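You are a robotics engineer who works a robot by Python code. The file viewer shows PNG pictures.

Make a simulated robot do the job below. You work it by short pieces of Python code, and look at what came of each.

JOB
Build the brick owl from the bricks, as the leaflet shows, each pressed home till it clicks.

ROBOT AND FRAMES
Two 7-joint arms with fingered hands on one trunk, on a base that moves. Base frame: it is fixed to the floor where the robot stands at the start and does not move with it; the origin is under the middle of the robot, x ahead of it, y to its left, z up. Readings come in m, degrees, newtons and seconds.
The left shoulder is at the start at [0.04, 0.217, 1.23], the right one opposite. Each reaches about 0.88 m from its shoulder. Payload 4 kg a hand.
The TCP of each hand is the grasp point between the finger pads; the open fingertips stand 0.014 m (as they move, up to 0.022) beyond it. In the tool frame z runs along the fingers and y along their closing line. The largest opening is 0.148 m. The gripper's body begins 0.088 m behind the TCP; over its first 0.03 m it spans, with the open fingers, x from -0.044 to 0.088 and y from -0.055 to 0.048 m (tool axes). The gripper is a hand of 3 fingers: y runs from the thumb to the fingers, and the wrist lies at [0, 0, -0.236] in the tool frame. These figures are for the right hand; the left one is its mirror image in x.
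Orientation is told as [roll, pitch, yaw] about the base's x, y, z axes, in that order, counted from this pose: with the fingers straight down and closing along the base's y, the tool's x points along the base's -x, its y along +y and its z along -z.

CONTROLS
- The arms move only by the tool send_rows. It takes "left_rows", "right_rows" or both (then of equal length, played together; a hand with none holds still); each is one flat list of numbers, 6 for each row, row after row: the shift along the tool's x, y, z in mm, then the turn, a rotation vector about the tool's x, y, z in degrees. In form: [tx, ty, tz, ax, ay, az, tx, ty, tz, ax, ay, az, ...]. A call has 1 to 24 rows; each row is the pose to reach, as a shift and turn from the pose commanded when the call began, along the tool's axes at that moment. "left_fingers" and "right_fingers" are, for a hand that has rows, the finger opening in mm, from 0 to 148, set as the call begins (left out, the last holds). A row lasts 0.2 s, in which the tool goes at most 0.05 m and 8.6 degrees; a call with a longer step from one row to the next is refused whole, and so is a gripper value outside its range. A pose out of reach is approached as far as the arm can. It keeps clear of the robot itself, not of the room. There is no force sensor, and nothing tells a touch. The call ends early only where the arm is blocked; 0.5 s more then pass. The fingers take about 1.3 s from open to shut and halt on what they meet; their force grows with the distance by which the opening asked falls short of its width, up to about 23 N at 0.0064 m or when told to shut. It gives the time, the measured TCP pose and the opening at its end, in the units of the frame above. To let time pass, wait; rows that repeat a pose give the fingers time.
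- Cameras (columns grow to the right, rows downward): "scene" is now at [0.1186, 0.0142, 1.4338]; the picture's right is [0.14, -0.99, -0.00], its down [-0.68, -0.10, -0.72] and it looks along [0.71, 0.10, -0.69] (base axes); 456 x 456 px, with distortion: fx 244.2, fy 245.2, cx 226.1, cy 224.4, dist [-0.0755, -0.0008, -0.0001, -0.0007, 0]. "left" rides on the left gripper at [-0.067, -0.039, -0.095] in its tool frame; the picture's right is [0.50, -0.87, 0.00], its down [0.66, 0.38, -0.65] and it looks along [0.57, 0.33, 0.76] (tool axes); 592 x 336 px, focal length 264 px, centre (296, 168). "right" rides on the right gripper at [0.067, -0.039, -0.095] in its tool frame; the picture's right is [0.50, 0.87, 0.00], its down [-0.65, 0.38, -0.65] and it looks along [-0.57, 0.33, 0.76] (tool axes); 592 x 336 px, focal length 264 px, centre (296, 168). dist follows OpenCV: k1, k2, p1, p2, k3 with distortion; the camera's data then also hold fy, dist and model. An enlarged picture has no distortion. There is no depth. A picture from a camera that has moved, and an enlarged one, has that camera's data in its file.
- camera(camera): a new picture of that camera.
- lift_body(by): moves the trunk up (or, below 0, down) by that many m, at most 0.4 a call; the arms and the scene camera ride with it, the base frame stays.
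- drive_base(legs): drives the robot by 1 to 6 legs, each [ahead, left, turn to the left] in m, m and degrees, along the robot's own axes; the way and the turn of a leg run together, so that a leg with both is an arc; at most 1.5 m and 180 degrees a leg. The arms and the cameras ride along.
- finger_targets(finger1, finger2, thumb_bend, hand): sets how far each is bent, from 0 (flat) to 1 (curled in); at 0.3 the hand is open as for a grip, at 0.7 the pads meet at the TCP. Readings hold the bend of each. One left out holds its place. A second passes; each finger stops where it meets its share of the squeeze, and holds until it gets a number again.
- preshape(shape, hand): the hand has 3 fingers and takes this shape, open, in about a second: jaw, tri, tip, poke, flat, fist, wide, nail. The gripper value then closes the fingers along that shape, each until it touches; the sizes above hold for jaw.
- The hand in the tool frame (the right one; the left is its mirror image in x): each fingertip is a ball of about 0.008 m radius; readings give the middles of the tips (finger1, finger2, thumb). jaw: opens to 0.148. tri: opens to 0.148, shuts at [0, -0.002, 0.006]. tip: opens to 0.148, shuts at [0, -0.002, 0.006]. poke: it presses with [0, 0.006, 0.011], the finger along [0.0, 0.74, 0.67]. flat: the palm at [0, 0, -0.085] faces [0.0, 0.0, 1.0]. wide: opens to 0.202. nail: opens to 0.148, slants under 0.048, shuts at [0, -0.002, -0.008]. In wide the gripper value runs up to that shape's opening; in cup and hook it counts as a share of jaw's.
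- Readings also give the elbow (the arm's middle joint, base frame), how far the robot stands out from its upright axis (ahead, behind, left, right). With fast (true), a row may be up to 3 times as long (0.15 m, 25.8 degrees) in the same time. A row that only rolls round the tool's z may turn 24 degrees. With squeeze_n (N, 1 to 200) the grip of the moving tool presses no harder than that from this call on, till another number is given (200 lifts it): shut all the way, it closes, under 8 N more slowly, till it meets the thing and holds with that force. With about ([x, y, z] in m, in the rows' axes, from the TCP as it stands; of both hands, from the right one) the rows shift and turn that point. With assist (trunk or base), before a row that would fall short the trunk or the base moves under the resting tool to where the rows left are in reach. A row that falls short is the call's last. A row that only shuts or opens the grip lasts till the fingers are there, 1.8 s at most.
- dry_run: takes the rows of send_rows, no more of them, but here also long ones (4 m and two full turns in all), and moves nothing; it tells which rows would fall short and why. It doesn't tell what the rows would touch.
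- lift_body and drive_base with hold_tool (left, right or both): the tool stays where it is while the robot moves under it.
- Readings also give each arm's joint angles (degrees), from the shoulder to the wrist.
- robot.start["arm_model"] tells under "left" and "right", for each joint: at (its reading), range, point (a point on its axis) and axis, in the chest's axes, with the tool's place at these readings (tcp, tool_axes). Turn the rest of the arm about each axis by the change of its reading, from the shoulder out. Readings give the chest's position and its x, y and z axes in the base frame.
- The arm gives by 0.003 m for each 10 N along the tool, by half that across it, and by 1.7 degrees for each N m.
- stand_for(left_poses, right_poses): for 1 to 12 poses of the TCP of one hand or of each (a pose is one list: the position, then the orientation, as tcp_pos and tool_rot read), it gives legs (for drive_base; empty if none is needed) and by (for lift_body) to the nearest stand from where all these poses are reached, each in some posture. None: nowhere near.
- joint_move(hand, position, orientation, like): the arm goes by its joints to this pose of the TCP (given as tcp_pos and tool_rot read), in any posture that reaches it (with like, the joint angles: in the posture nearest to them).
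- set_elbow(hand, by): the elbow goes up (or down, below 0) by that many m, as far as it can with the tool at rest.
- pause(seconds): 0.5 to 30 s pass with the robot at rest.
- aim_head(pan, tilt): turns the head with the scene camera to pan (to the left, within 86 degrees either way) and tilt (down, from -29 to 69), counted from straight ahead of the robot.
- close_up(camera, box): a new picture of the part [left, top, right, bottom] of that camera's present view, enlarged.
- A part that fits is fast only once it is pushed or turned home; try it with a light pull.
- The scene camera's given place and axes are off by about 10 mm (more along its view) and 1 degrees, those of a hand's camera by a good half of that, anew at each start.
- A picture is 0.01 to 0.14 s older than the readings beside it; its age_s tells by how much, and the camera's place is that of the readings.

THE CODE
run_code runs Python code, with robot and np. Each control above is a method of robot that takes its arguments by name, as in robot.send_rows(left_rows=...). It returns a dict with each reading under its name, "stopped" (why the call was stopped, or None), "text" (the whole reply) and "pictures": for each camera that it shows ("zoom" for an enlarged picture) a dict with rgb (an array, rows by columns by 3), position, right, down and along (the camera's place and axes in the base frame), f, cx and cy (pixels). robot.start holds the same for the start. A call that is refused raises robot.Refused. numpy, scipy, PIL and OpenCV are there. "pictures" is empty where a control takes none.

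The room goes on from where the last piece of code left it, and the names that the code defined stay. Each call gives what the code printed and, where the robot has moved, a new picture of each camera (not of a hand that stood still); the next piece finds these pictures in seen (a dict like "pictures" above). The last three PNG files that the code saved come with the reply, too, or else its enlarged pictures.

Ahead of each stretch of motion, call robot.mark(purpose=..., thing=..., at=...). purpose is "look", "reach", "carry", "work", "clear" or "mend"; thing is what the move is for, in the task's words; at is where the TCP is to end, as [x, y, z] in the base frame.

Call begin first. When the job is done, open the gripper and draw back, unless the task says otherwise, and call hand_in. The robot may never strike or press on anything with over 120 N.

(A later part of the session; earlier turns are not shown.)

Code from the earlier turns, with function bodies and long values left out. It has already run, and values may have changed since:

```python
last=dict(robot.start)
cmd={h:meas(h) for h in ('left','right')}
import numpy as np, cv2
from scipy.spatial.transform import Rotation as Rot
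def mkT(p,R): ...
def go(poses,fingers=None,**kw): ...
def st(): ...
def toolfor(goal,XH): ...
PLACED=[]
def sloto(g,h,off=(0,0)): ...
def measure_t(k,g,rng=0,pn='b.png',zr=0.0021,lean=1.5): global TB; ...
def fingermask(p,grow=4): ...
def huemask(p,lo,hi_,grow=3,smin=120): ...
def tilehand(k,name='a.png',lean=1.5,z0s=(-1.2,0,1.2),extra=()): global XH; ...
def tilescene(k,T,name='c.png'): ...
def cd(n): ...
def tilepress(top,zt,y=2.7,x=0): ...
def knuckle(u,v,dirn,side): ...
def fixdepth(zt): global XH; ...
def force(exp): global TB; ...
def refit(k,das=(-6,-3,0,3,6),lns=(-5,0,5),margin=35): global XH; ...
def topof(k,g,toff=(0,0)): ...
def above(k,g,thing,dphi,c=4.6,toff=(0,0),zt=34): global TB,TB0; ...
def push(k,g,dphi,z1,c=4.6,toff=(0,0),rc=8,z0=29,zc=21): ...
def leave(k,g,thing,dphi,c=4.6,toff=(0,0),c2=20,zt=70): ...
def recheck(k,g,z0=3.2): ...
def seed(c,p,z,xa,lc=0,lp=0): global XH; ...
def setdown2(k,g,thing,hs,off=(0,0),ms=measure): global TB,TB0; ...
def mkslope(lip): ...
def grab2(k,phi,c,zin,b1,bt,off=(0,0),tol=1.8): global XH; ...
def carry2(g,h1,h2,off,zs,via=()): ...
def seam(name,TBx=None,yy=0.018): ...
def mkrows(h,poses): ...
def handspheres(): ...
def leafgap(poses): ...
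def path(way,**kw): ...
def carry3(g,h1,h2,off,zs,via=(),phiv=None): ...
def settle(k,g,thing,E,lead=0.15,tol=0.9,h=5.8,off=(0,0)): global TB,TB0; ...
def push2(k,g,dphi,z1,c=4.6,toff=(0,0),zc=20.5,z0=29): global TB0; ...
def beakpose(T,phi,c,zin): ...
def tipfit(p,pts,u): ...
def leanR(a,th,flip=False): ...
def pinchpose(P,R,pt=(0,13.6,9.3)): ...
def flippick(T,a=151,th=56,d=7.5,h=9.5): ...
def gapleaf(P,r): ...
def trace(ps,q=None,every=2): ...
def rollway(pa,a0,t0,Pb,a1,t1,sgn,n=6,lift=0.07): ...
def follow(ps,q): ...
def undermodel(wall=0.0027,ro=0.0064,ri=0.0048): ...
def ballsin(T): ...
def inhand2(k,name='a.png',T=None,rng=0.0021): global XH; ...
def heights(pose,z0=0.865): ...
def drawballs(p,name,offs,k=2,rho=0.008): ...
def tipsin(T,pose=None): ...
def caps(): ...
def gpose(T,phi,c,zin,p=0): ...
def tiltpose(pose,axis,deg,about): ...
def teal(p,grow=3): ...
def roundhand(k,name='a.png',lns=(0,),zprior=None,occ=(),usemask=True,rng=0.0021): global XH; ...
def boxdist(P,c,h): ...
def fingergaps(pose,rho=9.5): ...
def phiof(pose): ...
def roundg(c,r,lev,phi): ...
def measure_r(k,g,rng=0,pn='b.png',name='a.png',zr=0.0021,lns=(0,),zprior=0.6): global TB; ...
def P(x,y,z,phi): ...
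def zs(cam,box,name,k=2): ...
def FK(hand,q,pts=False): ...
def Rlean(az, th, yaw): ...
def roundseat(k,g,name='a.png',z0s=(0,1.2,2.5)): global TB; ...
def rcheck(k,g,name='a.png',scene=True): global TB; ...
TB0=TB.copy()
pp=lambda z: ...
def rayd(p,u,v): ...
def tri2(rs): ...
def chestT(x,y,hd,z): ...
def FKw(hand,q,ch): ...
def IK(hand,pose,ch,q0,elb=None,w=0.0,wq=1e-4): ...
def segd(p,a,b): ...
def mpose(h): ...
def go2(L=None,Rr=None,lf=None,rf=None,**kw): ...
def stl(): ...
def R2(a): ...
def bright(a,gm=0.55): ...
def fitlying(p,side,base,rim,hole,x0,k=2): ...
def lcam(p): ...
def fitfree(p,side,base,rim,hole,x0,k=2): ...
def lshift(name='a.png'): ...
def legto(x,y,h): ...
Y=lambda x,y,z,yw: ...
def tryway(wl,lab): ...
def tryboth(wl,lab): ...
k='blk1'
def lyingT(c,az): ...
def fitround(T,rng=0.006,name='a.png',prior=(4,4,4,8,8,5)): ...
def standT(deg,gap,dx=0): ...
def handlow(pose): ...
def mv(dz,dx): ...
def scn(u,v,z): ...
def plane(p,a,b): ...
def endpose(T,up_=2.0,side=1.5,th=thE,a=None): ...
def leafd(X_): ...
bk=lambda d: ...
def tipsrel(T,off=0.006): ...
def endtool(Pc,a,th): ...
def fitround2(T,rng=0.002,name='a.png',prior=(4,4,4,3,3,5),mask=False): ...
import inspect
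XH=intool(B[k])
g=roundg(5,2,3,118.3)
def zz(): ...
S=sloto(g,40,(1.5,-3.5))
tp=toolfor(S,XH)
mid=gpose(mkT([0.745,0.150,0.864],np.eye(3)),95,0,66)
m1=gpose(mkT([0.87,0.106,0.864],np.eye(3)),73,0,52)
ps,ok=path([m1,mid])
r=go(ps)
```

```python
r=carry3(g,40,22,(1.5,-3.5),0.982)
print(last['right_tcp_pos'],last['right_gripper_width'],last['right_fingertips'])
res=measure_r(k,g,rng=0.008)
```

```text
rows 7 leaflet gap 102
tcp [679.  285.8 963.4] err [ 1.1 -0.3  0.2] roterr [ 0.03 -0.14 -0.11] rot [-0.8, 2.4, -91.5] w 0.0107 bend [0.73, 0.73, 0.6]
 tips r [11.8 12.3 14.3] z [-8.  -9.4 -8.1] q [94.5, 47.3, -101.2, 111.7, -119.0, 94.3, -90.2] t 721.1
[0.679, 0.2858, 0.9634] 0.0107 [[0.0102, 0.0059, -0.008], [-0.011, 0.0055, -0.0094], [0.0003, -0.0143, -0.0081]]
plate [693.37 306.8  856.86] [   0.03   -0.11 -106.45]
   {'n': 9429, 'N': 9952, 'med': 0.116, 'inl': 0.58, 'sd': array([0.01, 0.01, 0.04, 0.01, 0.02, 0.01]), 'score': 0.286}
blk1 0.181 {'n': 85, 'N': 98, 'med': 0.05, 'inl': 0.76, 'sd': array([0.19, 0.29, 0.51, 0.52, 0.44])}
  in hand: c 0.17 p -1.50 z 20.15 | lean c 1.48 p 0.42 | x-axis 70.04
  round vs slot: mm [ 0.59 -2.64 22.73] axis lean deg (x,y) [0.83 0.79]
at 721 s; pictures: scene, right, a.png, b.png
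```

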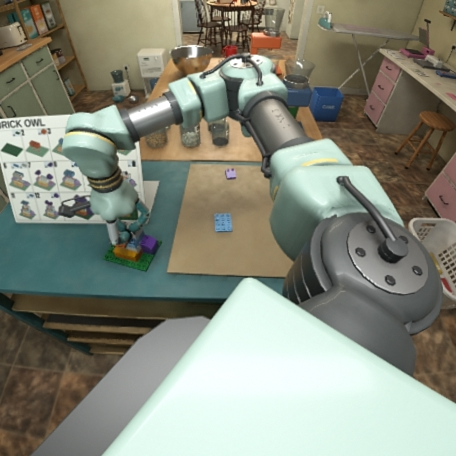

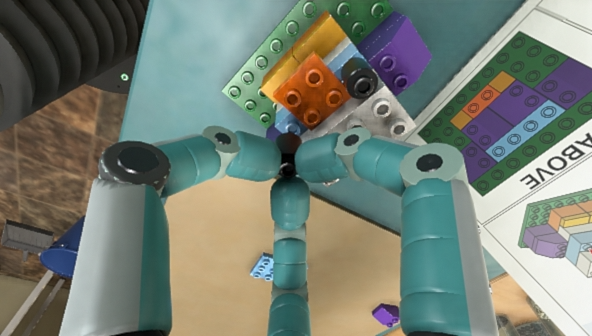

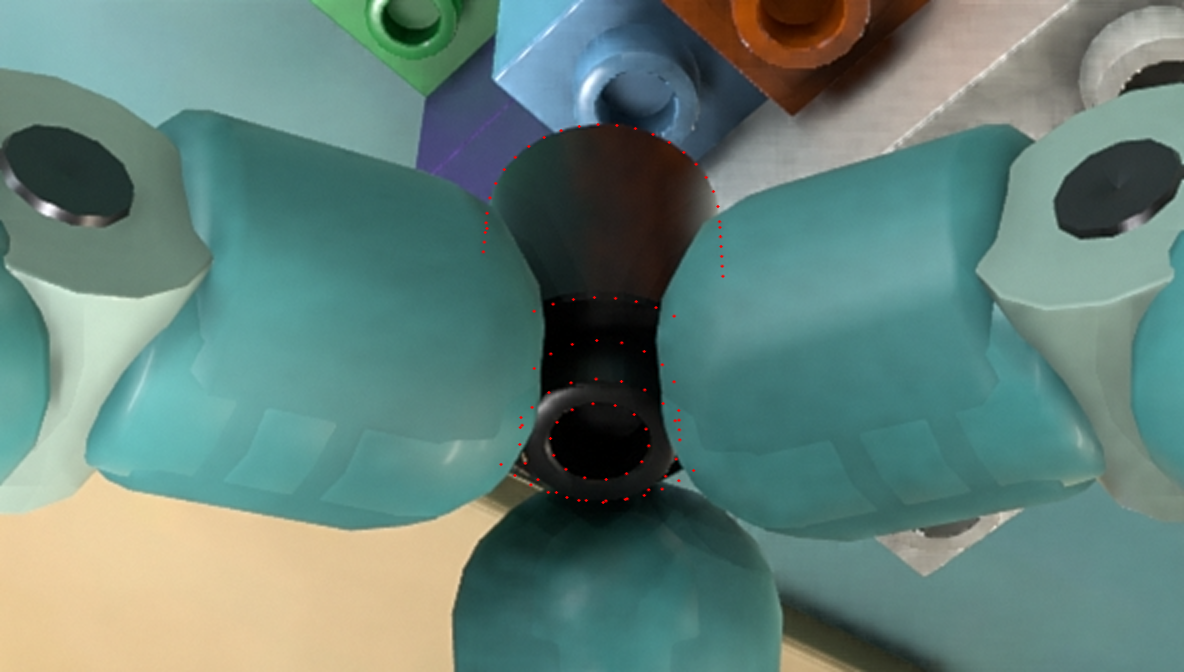

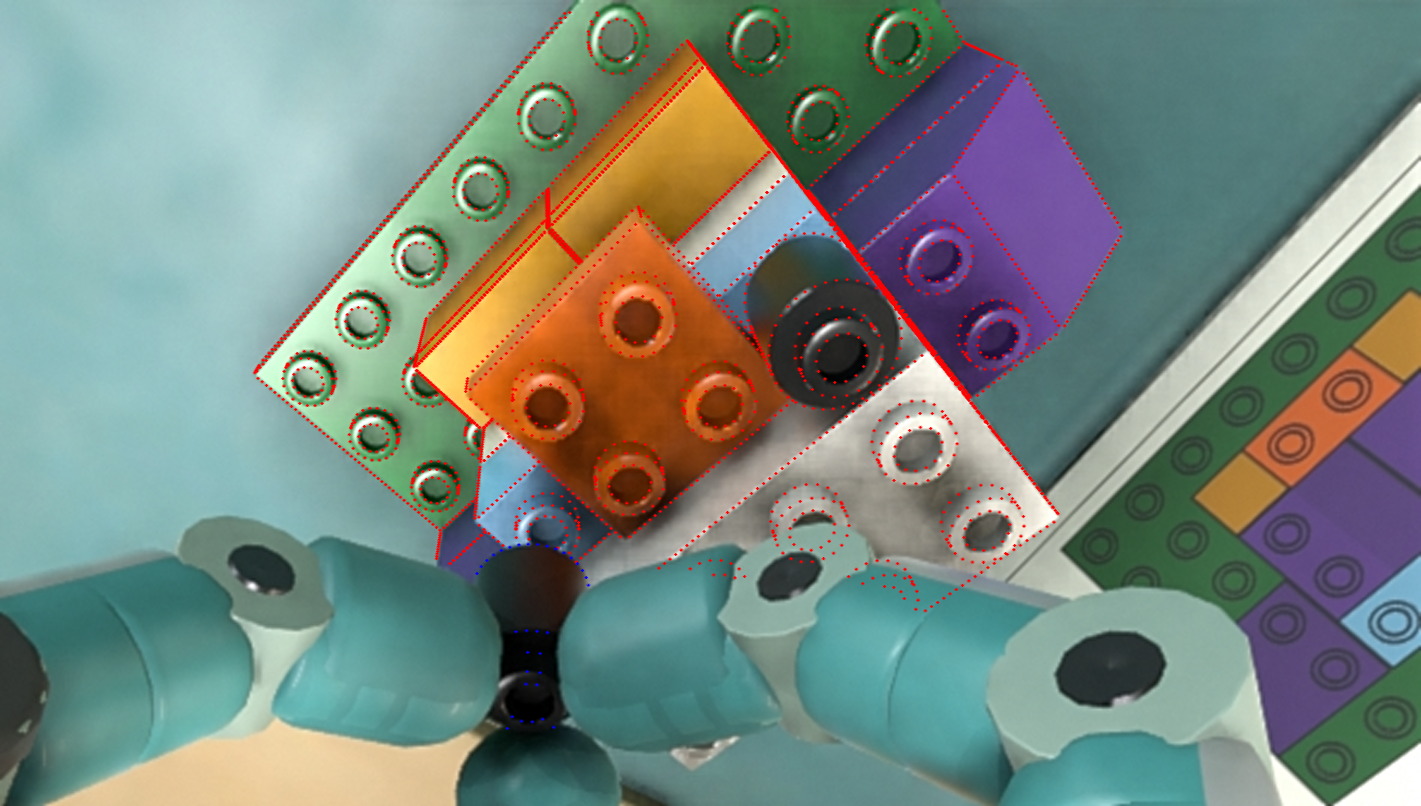

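```python
w=[toolfor(sloto(g,h,o),XH) for h,o in ((15,(1.0,-2.0)),(9.5,(0.5,-0.8)),(6.3,(0.15,-0.2)))]
print([np.round(p[0]*1000,1) for p in w], np.round(cmd['right'][0]*1000,1))
r=go(w)
print(last['right_tcp_pos'],last['right_gripper_width'],last['right_fingertips'])
res=measure_r(k,g,zr=0.004,rng=0.003,zprior=1.5)
```

```text
[array([678.2, 285.9, 955.5]), array([679.5, 286. , 950. ]), array([680.2, 286.2, 946.8])] [677.9 286.1 963.2]
[0.6805, 0.2871, 0.9465] 0.0107 [[0.0102, 0.0059, -0.008], [-0.011, 0.0055, -0.0094], [0.0003, -0.0143, -0.0081]]
plate [693.71 307.12 857.71] [  -0.01    0.1  -106.29]
   {'n': 8204, 'N': 8973, 'med': 0.124, 'inl': 0.53, 'sd': array([0.01, 0.01, 0.04, 0.02, 0.02, 0.01]), 'score': 0.271}
blk1 0.176 {'n': 83, 'N': 99, 'med': 0.063, 'inl': 0.72, 'sd': array([0.21, 0.37, 0.63, 0.53, 0.45])}
  in hand: c -0.36 p -1.47 z 21.07 | lean c 0.72 p 0.20 | x-axis 70.03
  round vs slot: mm [ 0.64 -0.19  4.61] axis lean deg (x,y) [0.45 0.34]
at 722 s; pictures: scene, right, a.png, b.png
```

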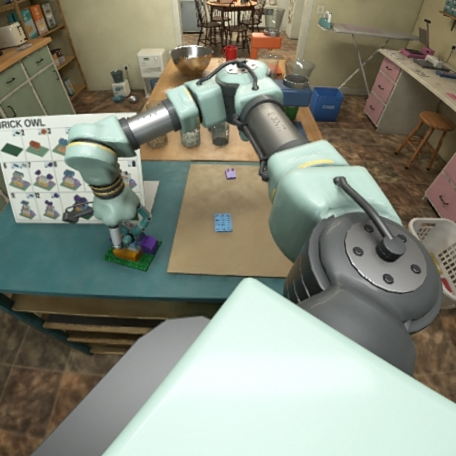

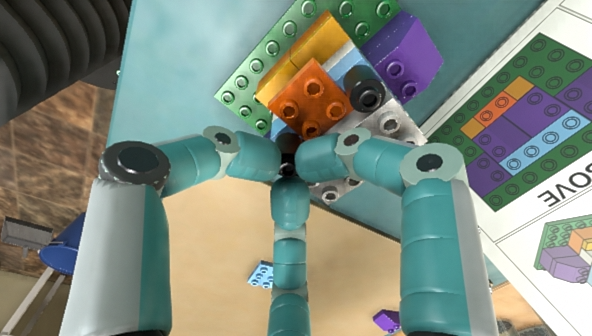

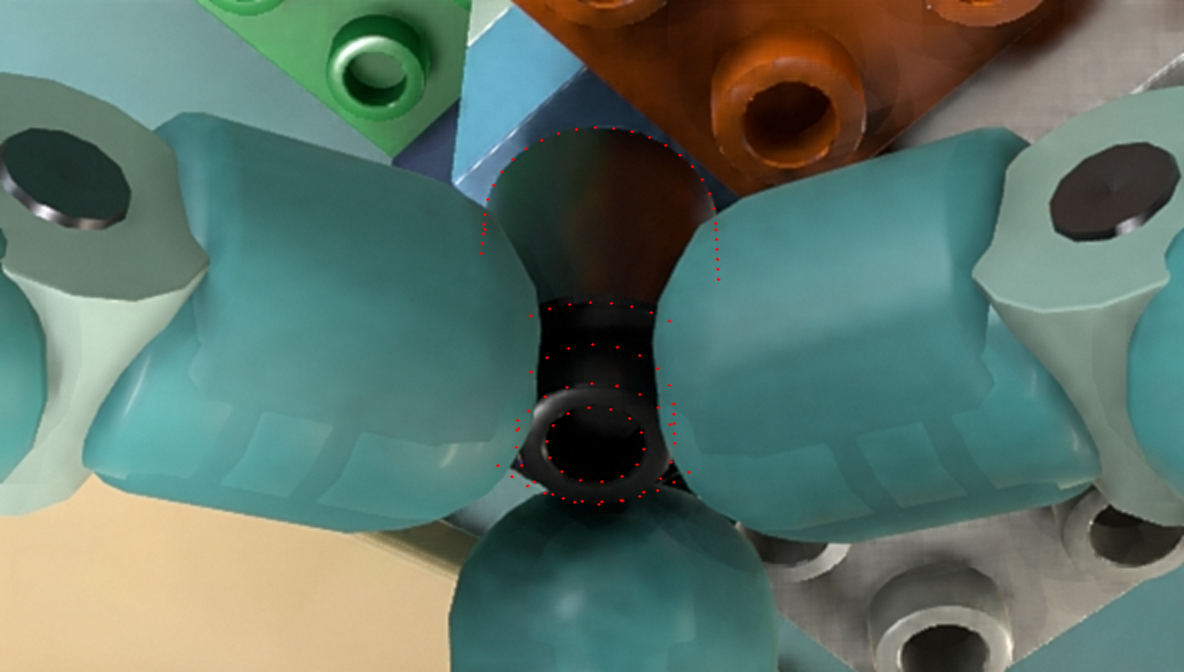

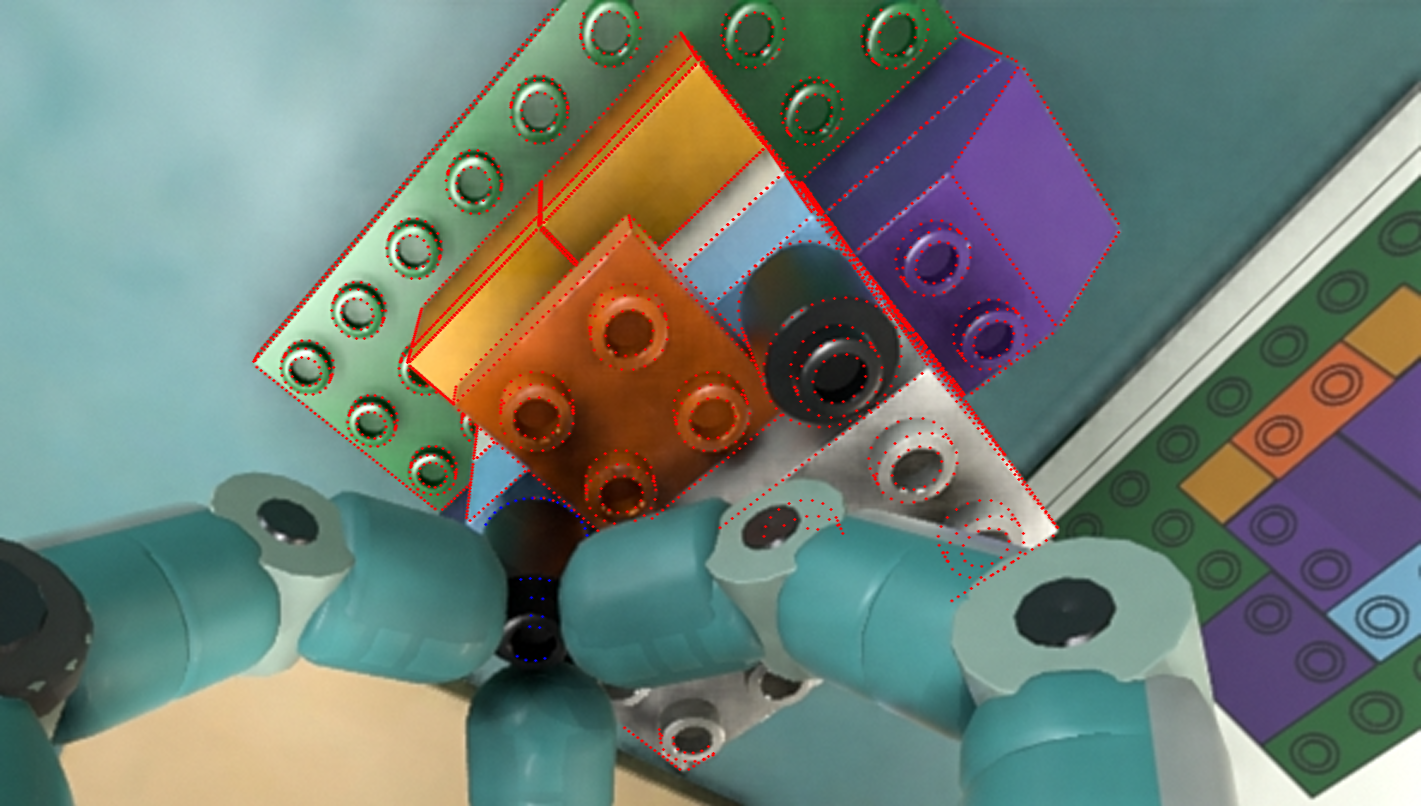

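```python
thing='black round brick (right eye)'
res=setdown2(k,g,thing,[3.8,2,0.2,-1.6,-2.4,-2.4],ms=lambda k,g:measure_r(k,g,zr=0.004,rng=0.003,zprior=1.5))
print(last['right_tcp_pos'],last['right_gripper_width'],last['right_fingertips'])
```

```text
tcp [680.5 286.6 943.1] err [ 0.  -0.3  3.4] roterr [0.08 0.13 0.26] rot [-0.3, 0.9, -91.0] w 0.0115 bend [0.73, 0.73, 0.6]
 tips r [10.9 12.3 14.9] z [-9.7 -9.4 -7.9] q [92.6, 45.8, -102.7, 109.8, -120.2, 93.4, -90.6] t 723.3
plate [694.61 306.85 854.74] [   0.13    0.14 -106.73]
   {'n': 7873, 'N': 8679, 'med': 0.121, 'inl': 0.54, 'sd': array([0.01, 0.02, 0.04, 0.02, 0.02, 0.01]), 'score': 0.261}
blk1 0.168 {'n': 67, 'N': 84, 'med': 0.076, 'inl': 0.61, 'sd': array([0.25, 0.49, 0.75, 0.68, 0.53])}
  in hand: c -1.44 p -0.87 z 21.23 | lean c -0.28 p 0.57 | x-axis 70.03
  round vs slot: mm [0.33 0.57 0.46] axis lean deg (x,y) [0.41 1.08]
force ~ 10.0
[0.6805, 0.2866, 0.9431] 0.0115 [[0.0099, 0.0046, -0.0097], [-0.011, 0.0055, -0.0094], [0.0006, -0.0149, -0.0079]]
at 723 s; pictures: scene, right, a.png, b.png
```

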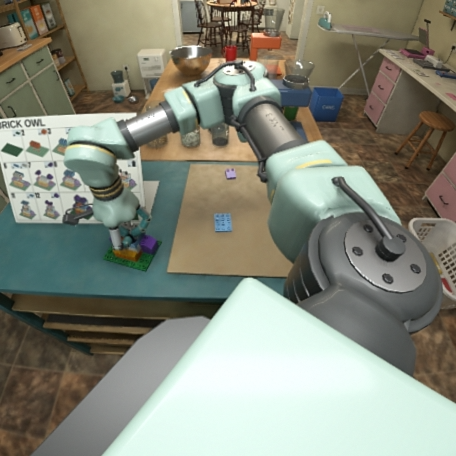

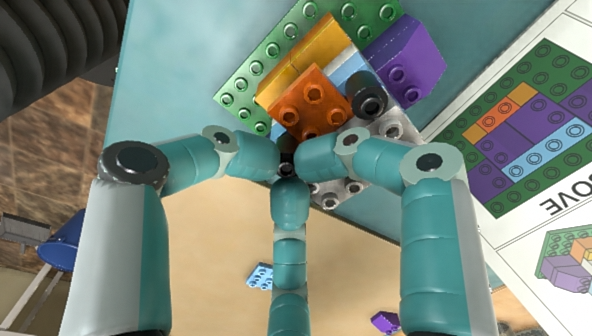

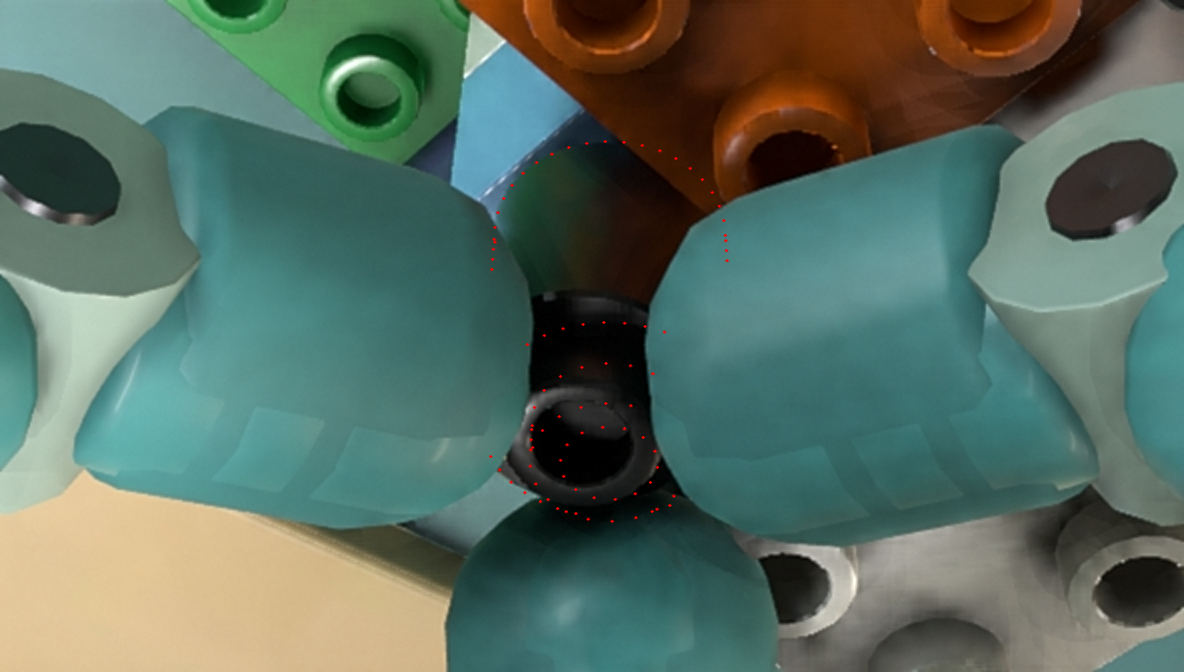

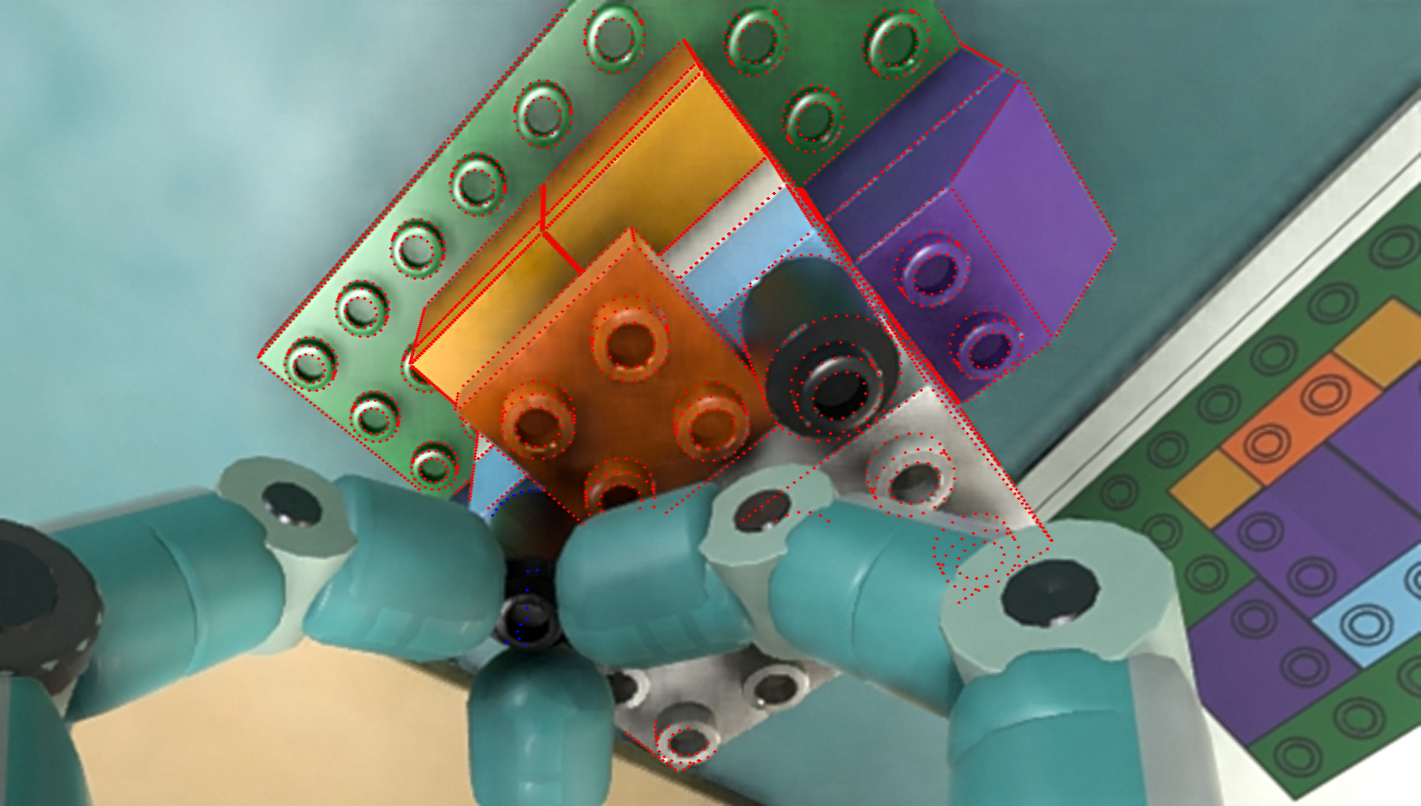

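```python
TB=TB0.copy()
robot.mark(purpose='clear',thing=thing,at=list(np.round(cmd['right'][0]+[0,0,0.02],3)))
pc,Rc=cmd['right']
r=go([(pc+np.array([0,0,0.0028]),Rc)])
r=go([(pc+np.array([0,0,d]),Rc) for d in (0.0033,0.0033,0.004,0.010,0.019)],fingers=22)
print(last['right_tcp_pos'],last['right_gripper_width'],last['right_fingertips'])
res=rcheck(k,g)
```

```text
[0.6807, 0.2848, 0.9586] 0.0205 [[0.0158, 0.0089, -0.0079], [-0.0157, 0.0099, -0.0081], [0.0002, -0.0191, -0.0082]]
plate [694.41 308.11 858.04] [   0.22    0.15 -106.41]
   {'n': 8604, 'N': 9321, 'med': 0.117, 'inl': 0.55, 'sd': array([0.01, 0.01, 0.03, 0.02, 0.02, 0.01]), 'score': 0.27}
0 z 0.32 lean [ 1.9 -2.1] 125 0.108
1.5 z 1.82 lean [-0.2 -1.8] 108 0.113
3 z 1.24 lean [2.4 2.9] 96 0.106
at 727 s; pictures: scene, right, a.png, b.png
```

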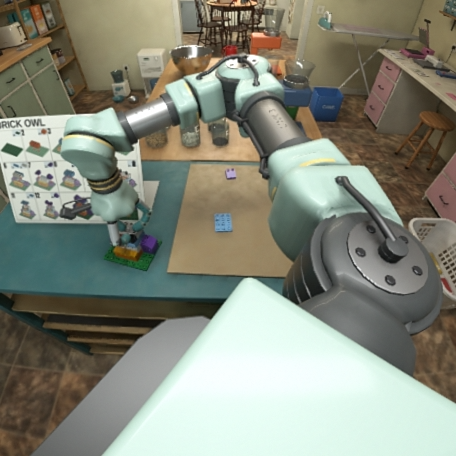

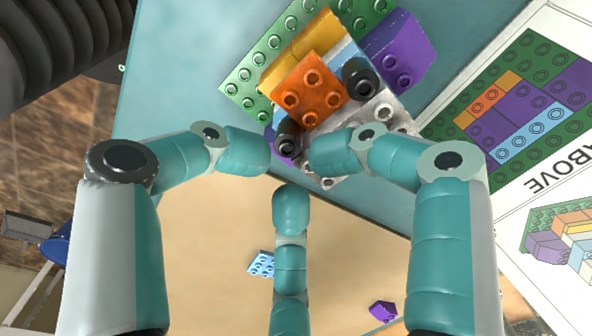

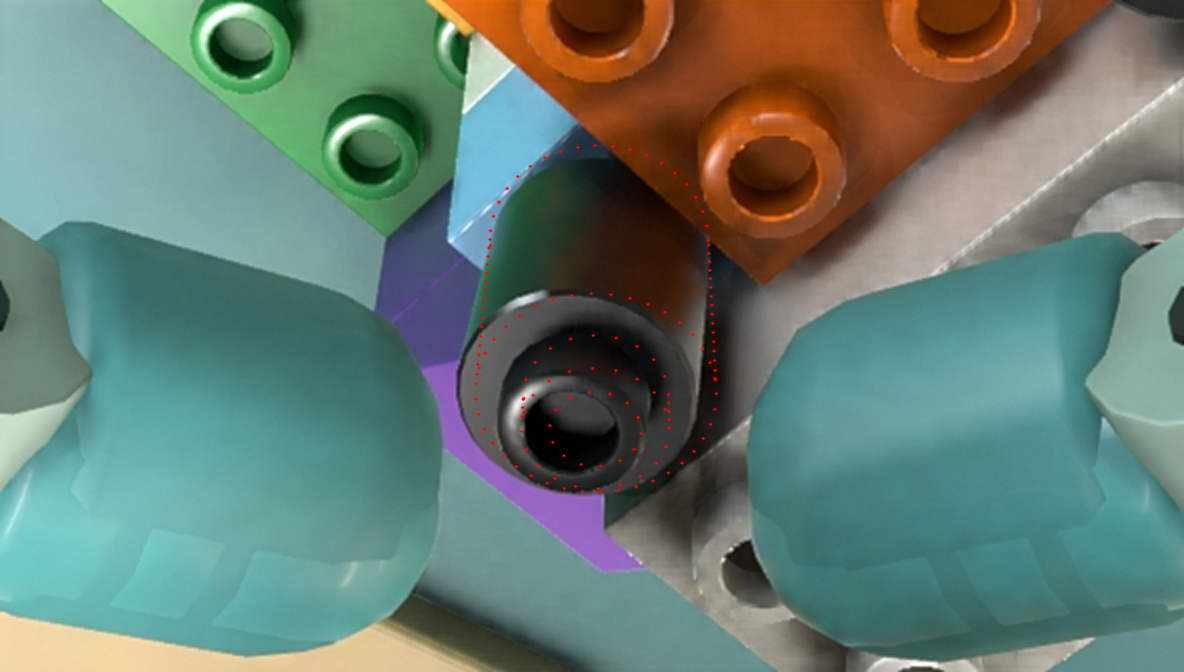

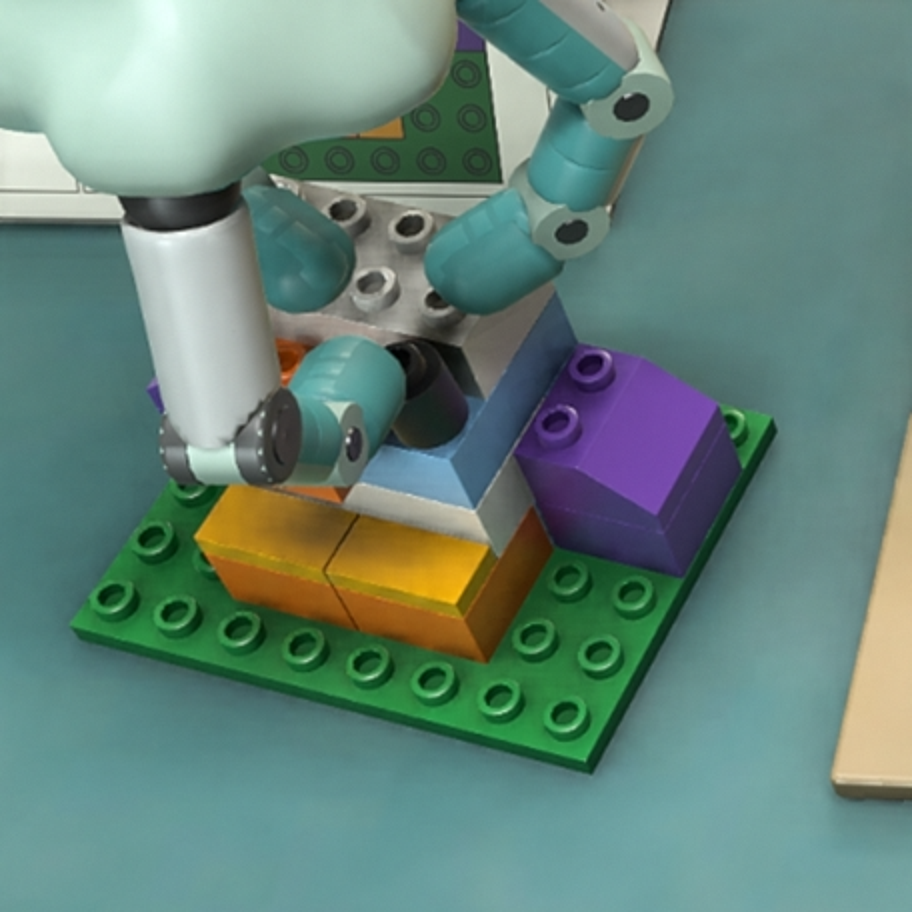

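```python
S0=sloto(g,0)
best=None
for h in (1.0,2.2):
    T=sloto(g,h)
    tl=Rot.from_rotvec(TB[:3,:3]@np.array([np.sin(np.radians(45)),np.cos(np.radians(45)),0])*np.radians(4.5)).as_matrix()
    T[:3,:3]=tl@T[:3,:3]
    rr=fitround(T,rng=0.002,prior=(1.5,1.5,1.5,6,6,5))
    Tt=rr if isinstance(rr,np.ndarray) else rr[0]
    Pp=np.linalg.inv(TB)
    print('foot',np.round((Pp@Tt)[:3,3]*1000-(Pp@S0)[:3,3]*1000,2),'axis',np.round(np.degrees((Pp@Tt)[:2,2]),1),'top',np.round((Pp@Tt@[0,0,0.0235,1])[:3]*1000-(Pp@S0@[0,0,0.0235,1])[:3]*1000,2))
```

```text
centre [678.5 288.1 932.7] axis az -133.9 el 85.3 0.273 116 0.059 [0.28 0.43 0.6  0.67 0.5 ]
foot [-1.22 -0.96  1.77] axis [ 4. -2.] top [ 0.44 -1.76  1.7 ]
centre [678.4 288.4 933.1] axis az -128.8 el 85.4 0.273 115 0.064 [0.27 0.41 0.59 0.64 0.48]
foot [-1.43 -1.25  2.15] axis [ 4.1 -1.5] top [ 0.25 -1.87  2.09]
at 727 s; pictures: a.png
```

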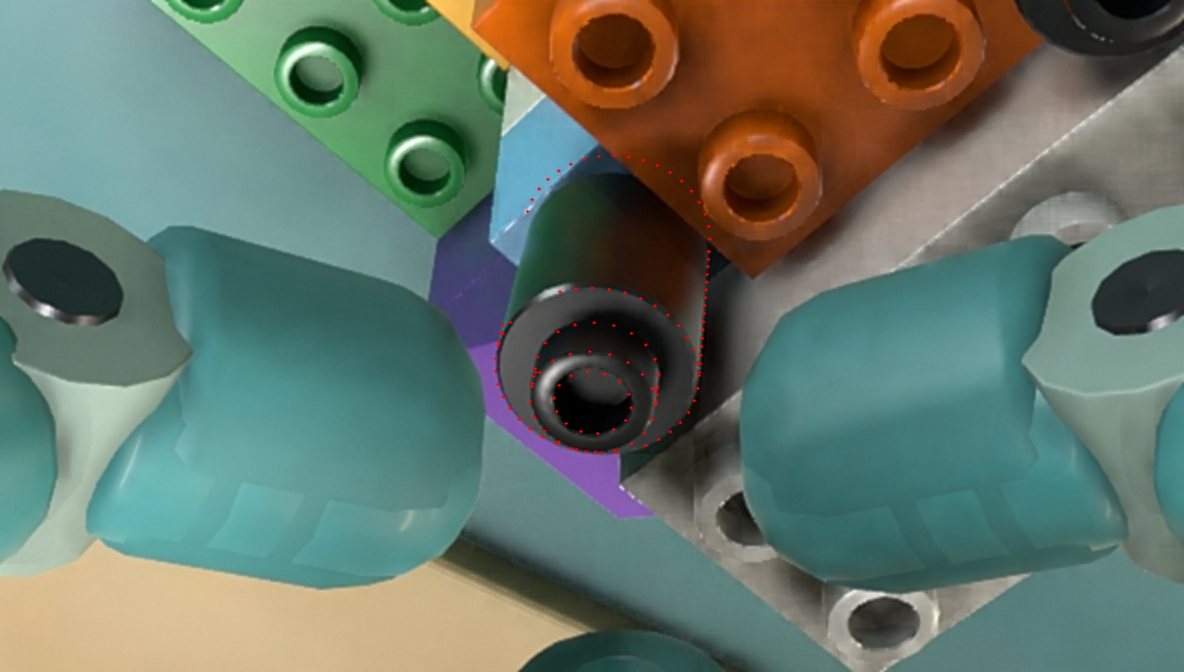

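```python
S0=sloto(g,0,(0,0.2))
ph=phiof(cmd['right'])
robot.mark(purpose='work',thing=thing,at=list(np.round(gpose(S0,ph,0.4,20.3,-0.6)[0],3)))
r=go([gpose(S0,ph,0.4,z,-0.6) for z in (36,35,34,33)],fingers=0,squeeze_n=200)
print(last['right_tcp_pos'],last['right_gripper_width'],last['right_fingertips'])
res=rcheck(k,g)
```

```text
[0.6804, 0.2857, 0.9534] 0.0001 [[0.0049, 0.0028, -0.008], [-0.0053, 0.0026, -0.0081], [0.0001, -0.0061, -0.0088]]
plate [694.2  307.41 857.73] [  -0.05   -0.11 -106.37]
   {'n': 8340, 'N': 9078, 'med': 0.116, 'inl': 0.56, 'sd': array([0.01, 0.02, 0.04, 0.02, 0.02, 0.01]), 'score': 0.267}
0 z 2.07 lean [ 0.6 -4.1] 49 0.069
1.5 z 2.08 lean [ 0.6 -4.1] 49 0.063
3 z 1.17 lean [5.7 1.7] 35 0.059
at 729 s; pictures: scene, right, a.png, b.png
```

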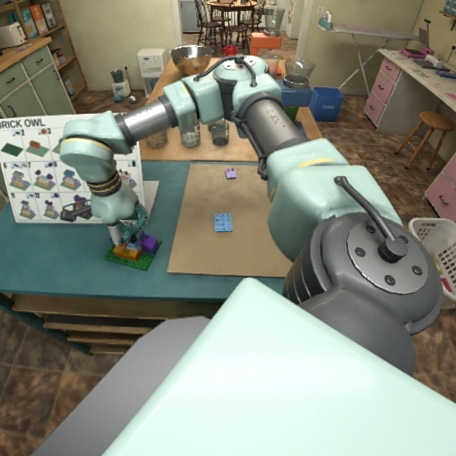

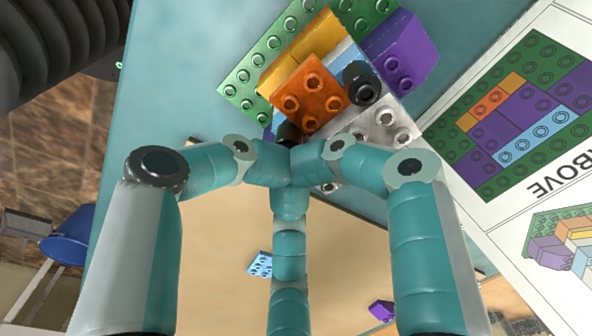

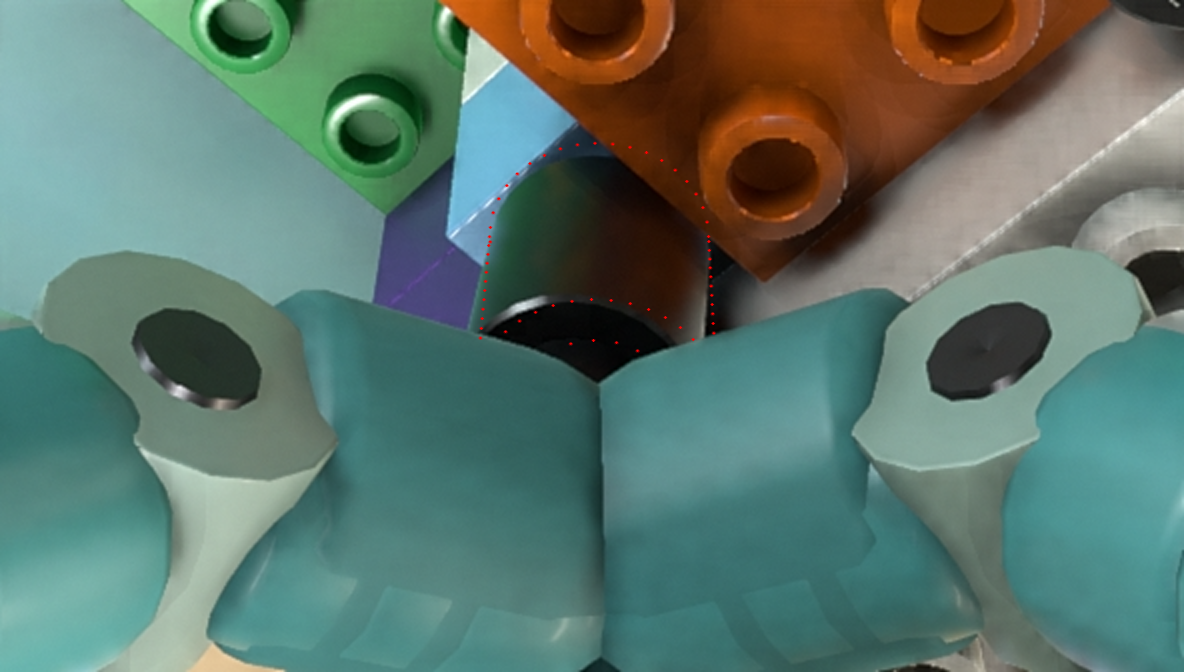

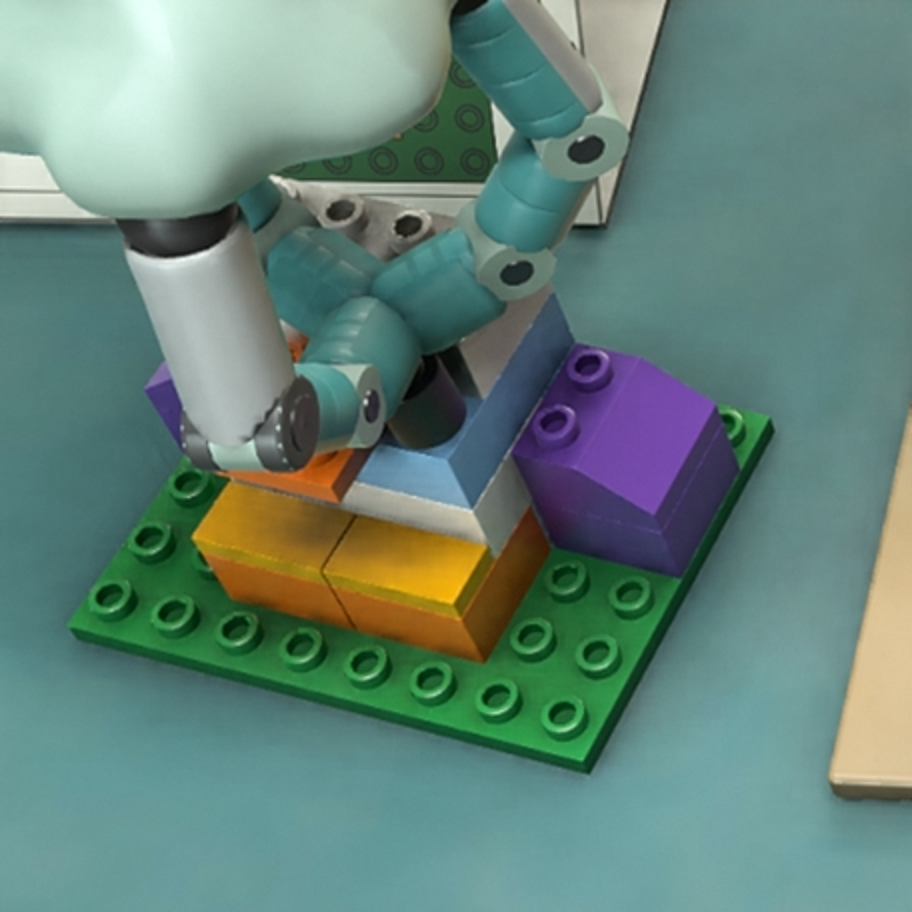

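```python
w=[gpose(sloto(g,0,(ox,oy)),ph,0.4,z,-0.6) for z,ox,oy in ((30.5,0.3,-1.4),(28.6,0.3,-1.4),(27.2,0.2,-1.0),(26.2,0.1,-0.2),(25.2,0,0.5),(23.8,0,0.5),(22,0,0.3),(20.3,0,0.2),(20.3,0,0.2))]
r=go(w); st(r) if True else None
res=rcheck(k,g)
```

```text
Traceback (most recent call last):
  File "code384", line 2, in <module>
    r=go(w); st(r) if True else None
             ~~^^^
TypeError: st() takes 0 positional arguments but 1 was given
at 731 s; pictures: scene, right
```

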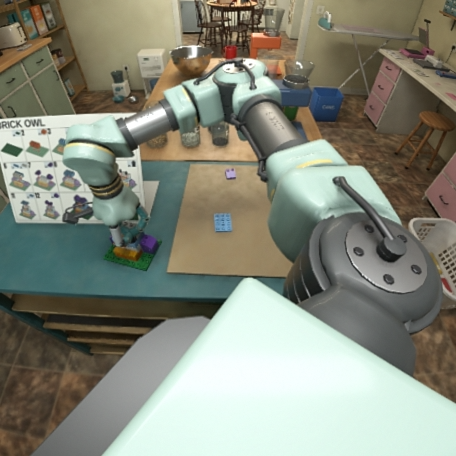

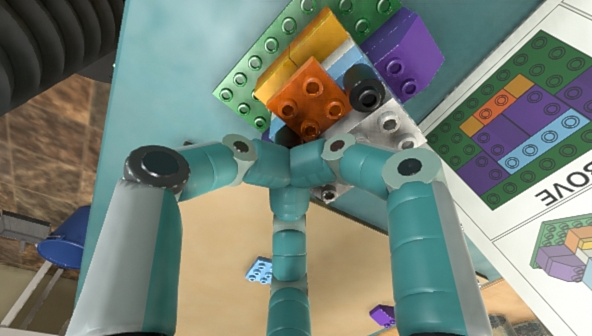

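```python
st()
TBs=TB.copy()
res=rcheck(k,g)
TB=TBs.copy()
```

```text
tcp [682.5 285.7 946.5] err [ 1.7 -0.9  5. ] roterr [ 0.39 -0.31  0.06] rot [0.3, 0.4, -91.2] w 0.0001 bend [0.75, 0.75, 0.64]
 tips r [5.6 5.9 6.1] z [-8.  -8.1 -8.8] q [93.3, 45.7, -103.0, 109.8, -120.4, 94.3, -90.8] t 730.6
plate [693.14 307.16 852.59] [  -0.13   -0.33 -106.28]
   {'n': 8132, 'N': 8870, 'med': 0.12, 'inl': 0.55, 'sd': array([0.01, 0.02, 0.03, 0.02, 0.02, 0.01]), 'score': 0.263}
0 z 0.08 lean [-0.4  1.3] 23 0.063
1.5 z 0.09 lean [-0.4  1.3] 23 0.063
3 z 0.10 lean [-0.5  1.2] 23 0.062
at 731 s; pictures: a.png, b.png
```

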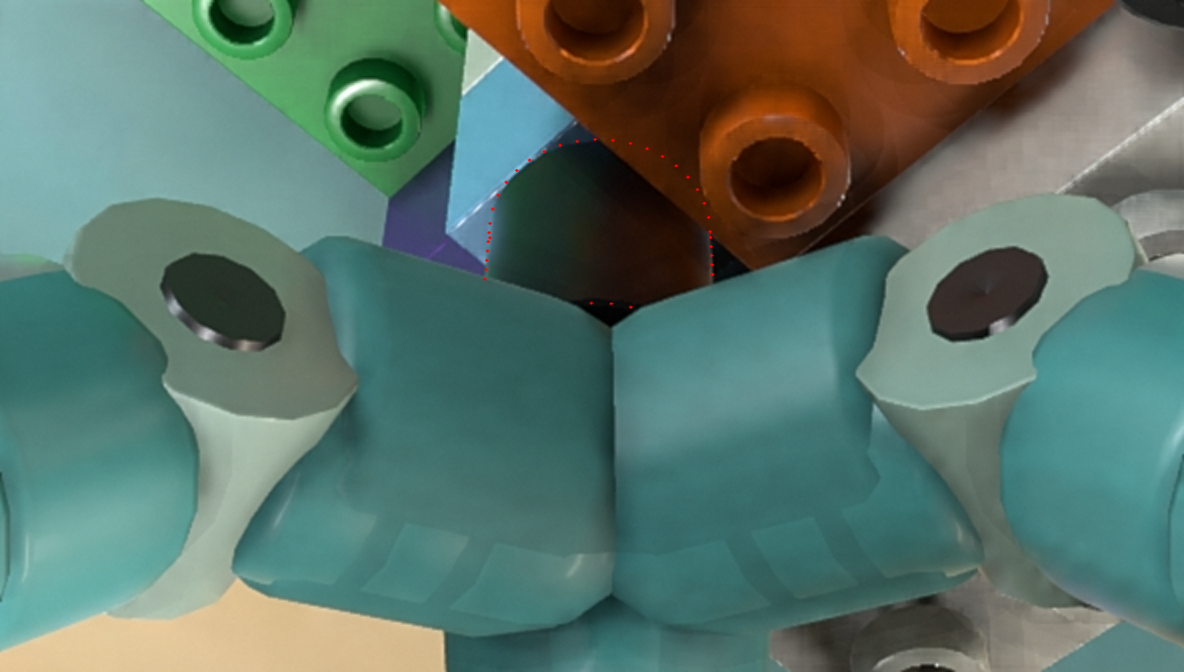

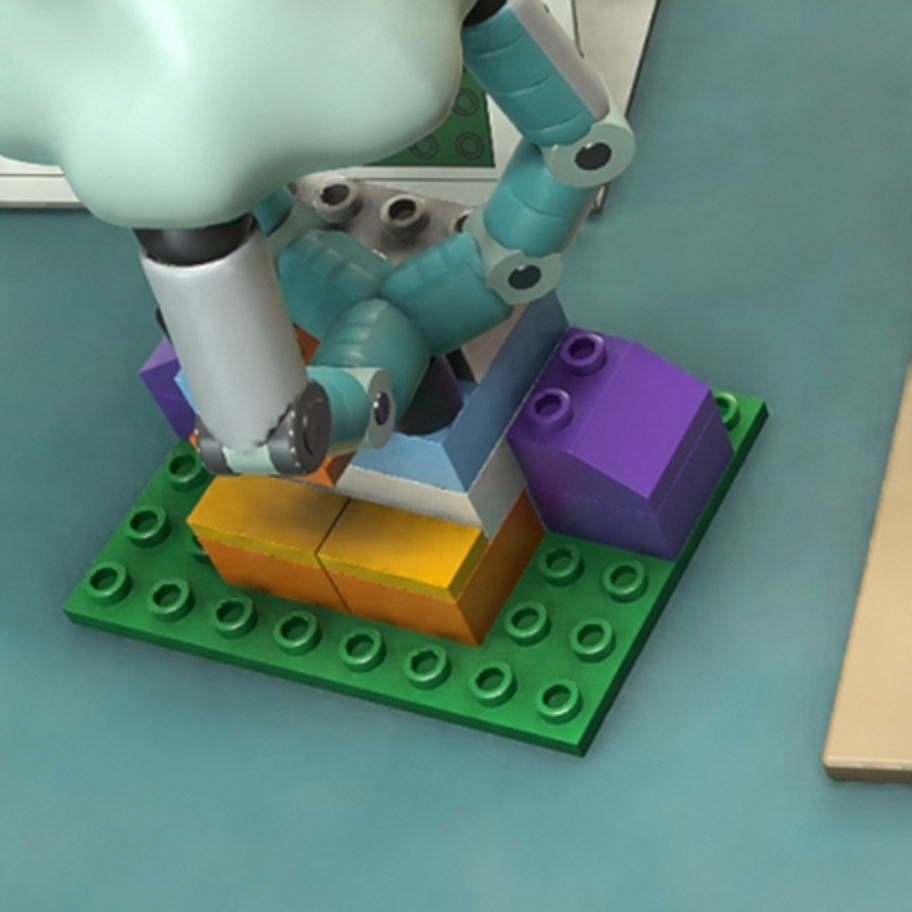

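```python
S0=sloto(g,0)
robot.mark(purpose='clear',thing=thing,at=list(np.round(gpose(S0,ph,0.4,56,-0.6)[0],3)))
r=go([gpose(S0,ph,0.4,z,-0.6) for z in (26,34)])
r=go([gpose(S0,ph,0.4,z,-0.6) for z in (44,52,56)],fingers=40)
res=rcheck(k,g)
```

```text
plate [693.49 307.49 857.89] [   0.     -0.13 -106.42]
   {'n': 8656, 'N': 9480, 'med': 0.103, 'inl': 0.6, 'sd': array([0.01, 0.01, 0.03, 0.01, 0.02, 0.01]), 'score': 0.269}
0 z 0.59 lean [-0.9 -0.4] 132 0.063
1.5 z 0.54 lean [-0.6  0. ] 130 0.078
3 z -0.34 lean [4.3 5.4] 98 0.078
at 733 s; pictures: scene, right, a.png, b.png
```

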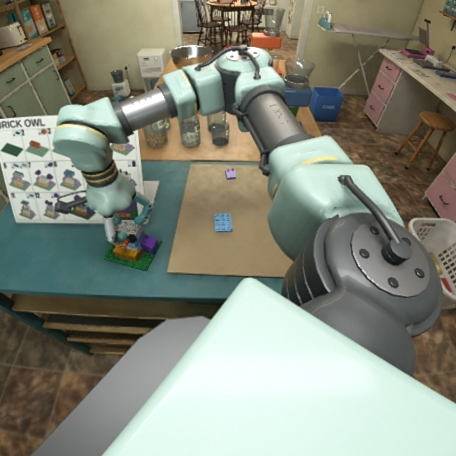

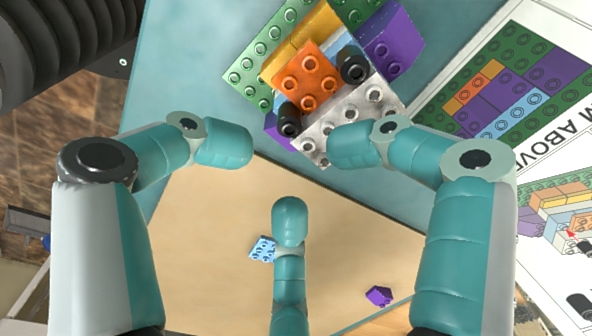

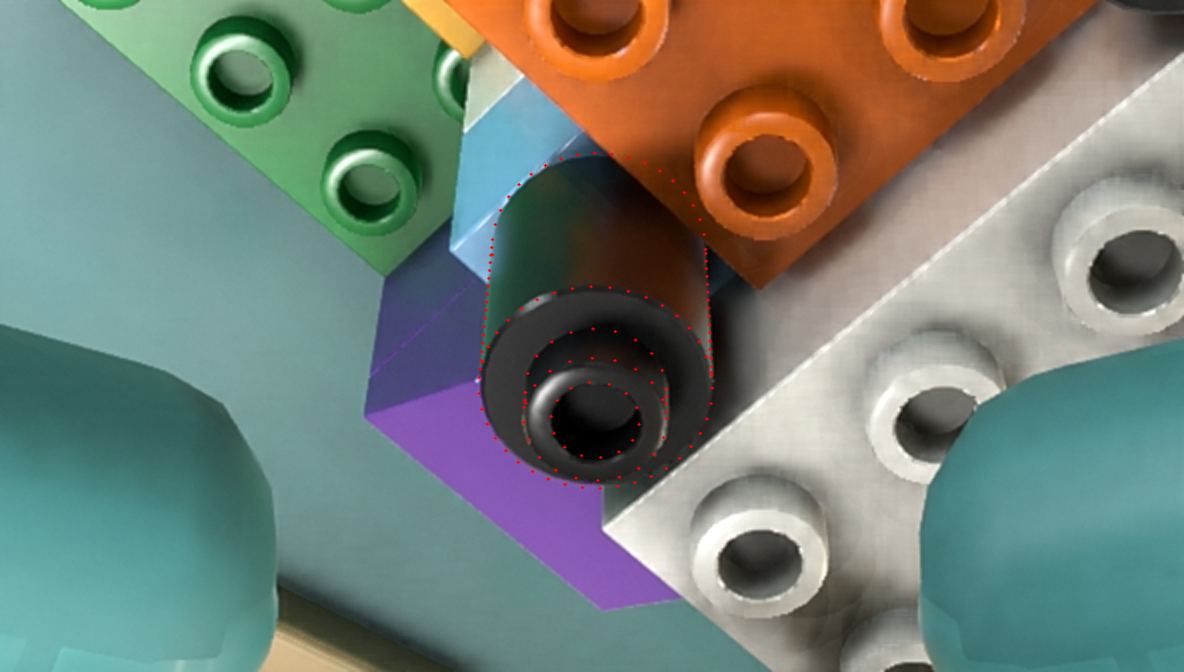

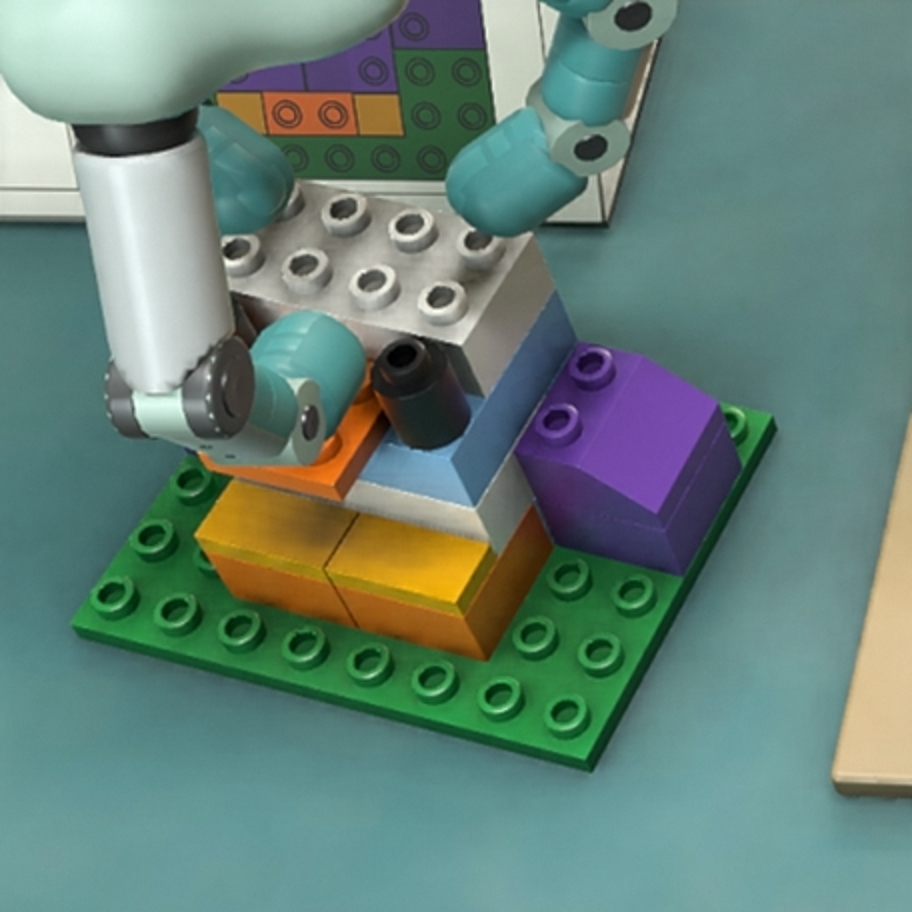

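```python
print(PLACED[-1] if isinstance(PLACED,list) else list(PLACED.items())[-1])
g2=roundg(2,2,3,118.3)
roundseat('blk2',g2,name='a.png')
roundseat(k,g,name='b.png',z0s=(0,0.6))
```

```text
('blk2', array([[-0.4384, -0.8988, -0.    , -0.024 ],
       [ 0.8988, -0.4384,  0.    , -0.008 ],
       [-0.    ,  0.    ,  1.    ,  0.0634],
       [ 0.    ,  0.    ,  0.    ,  1.    ]]))
at 733 s; pictures: none, as the robot has not moved
```

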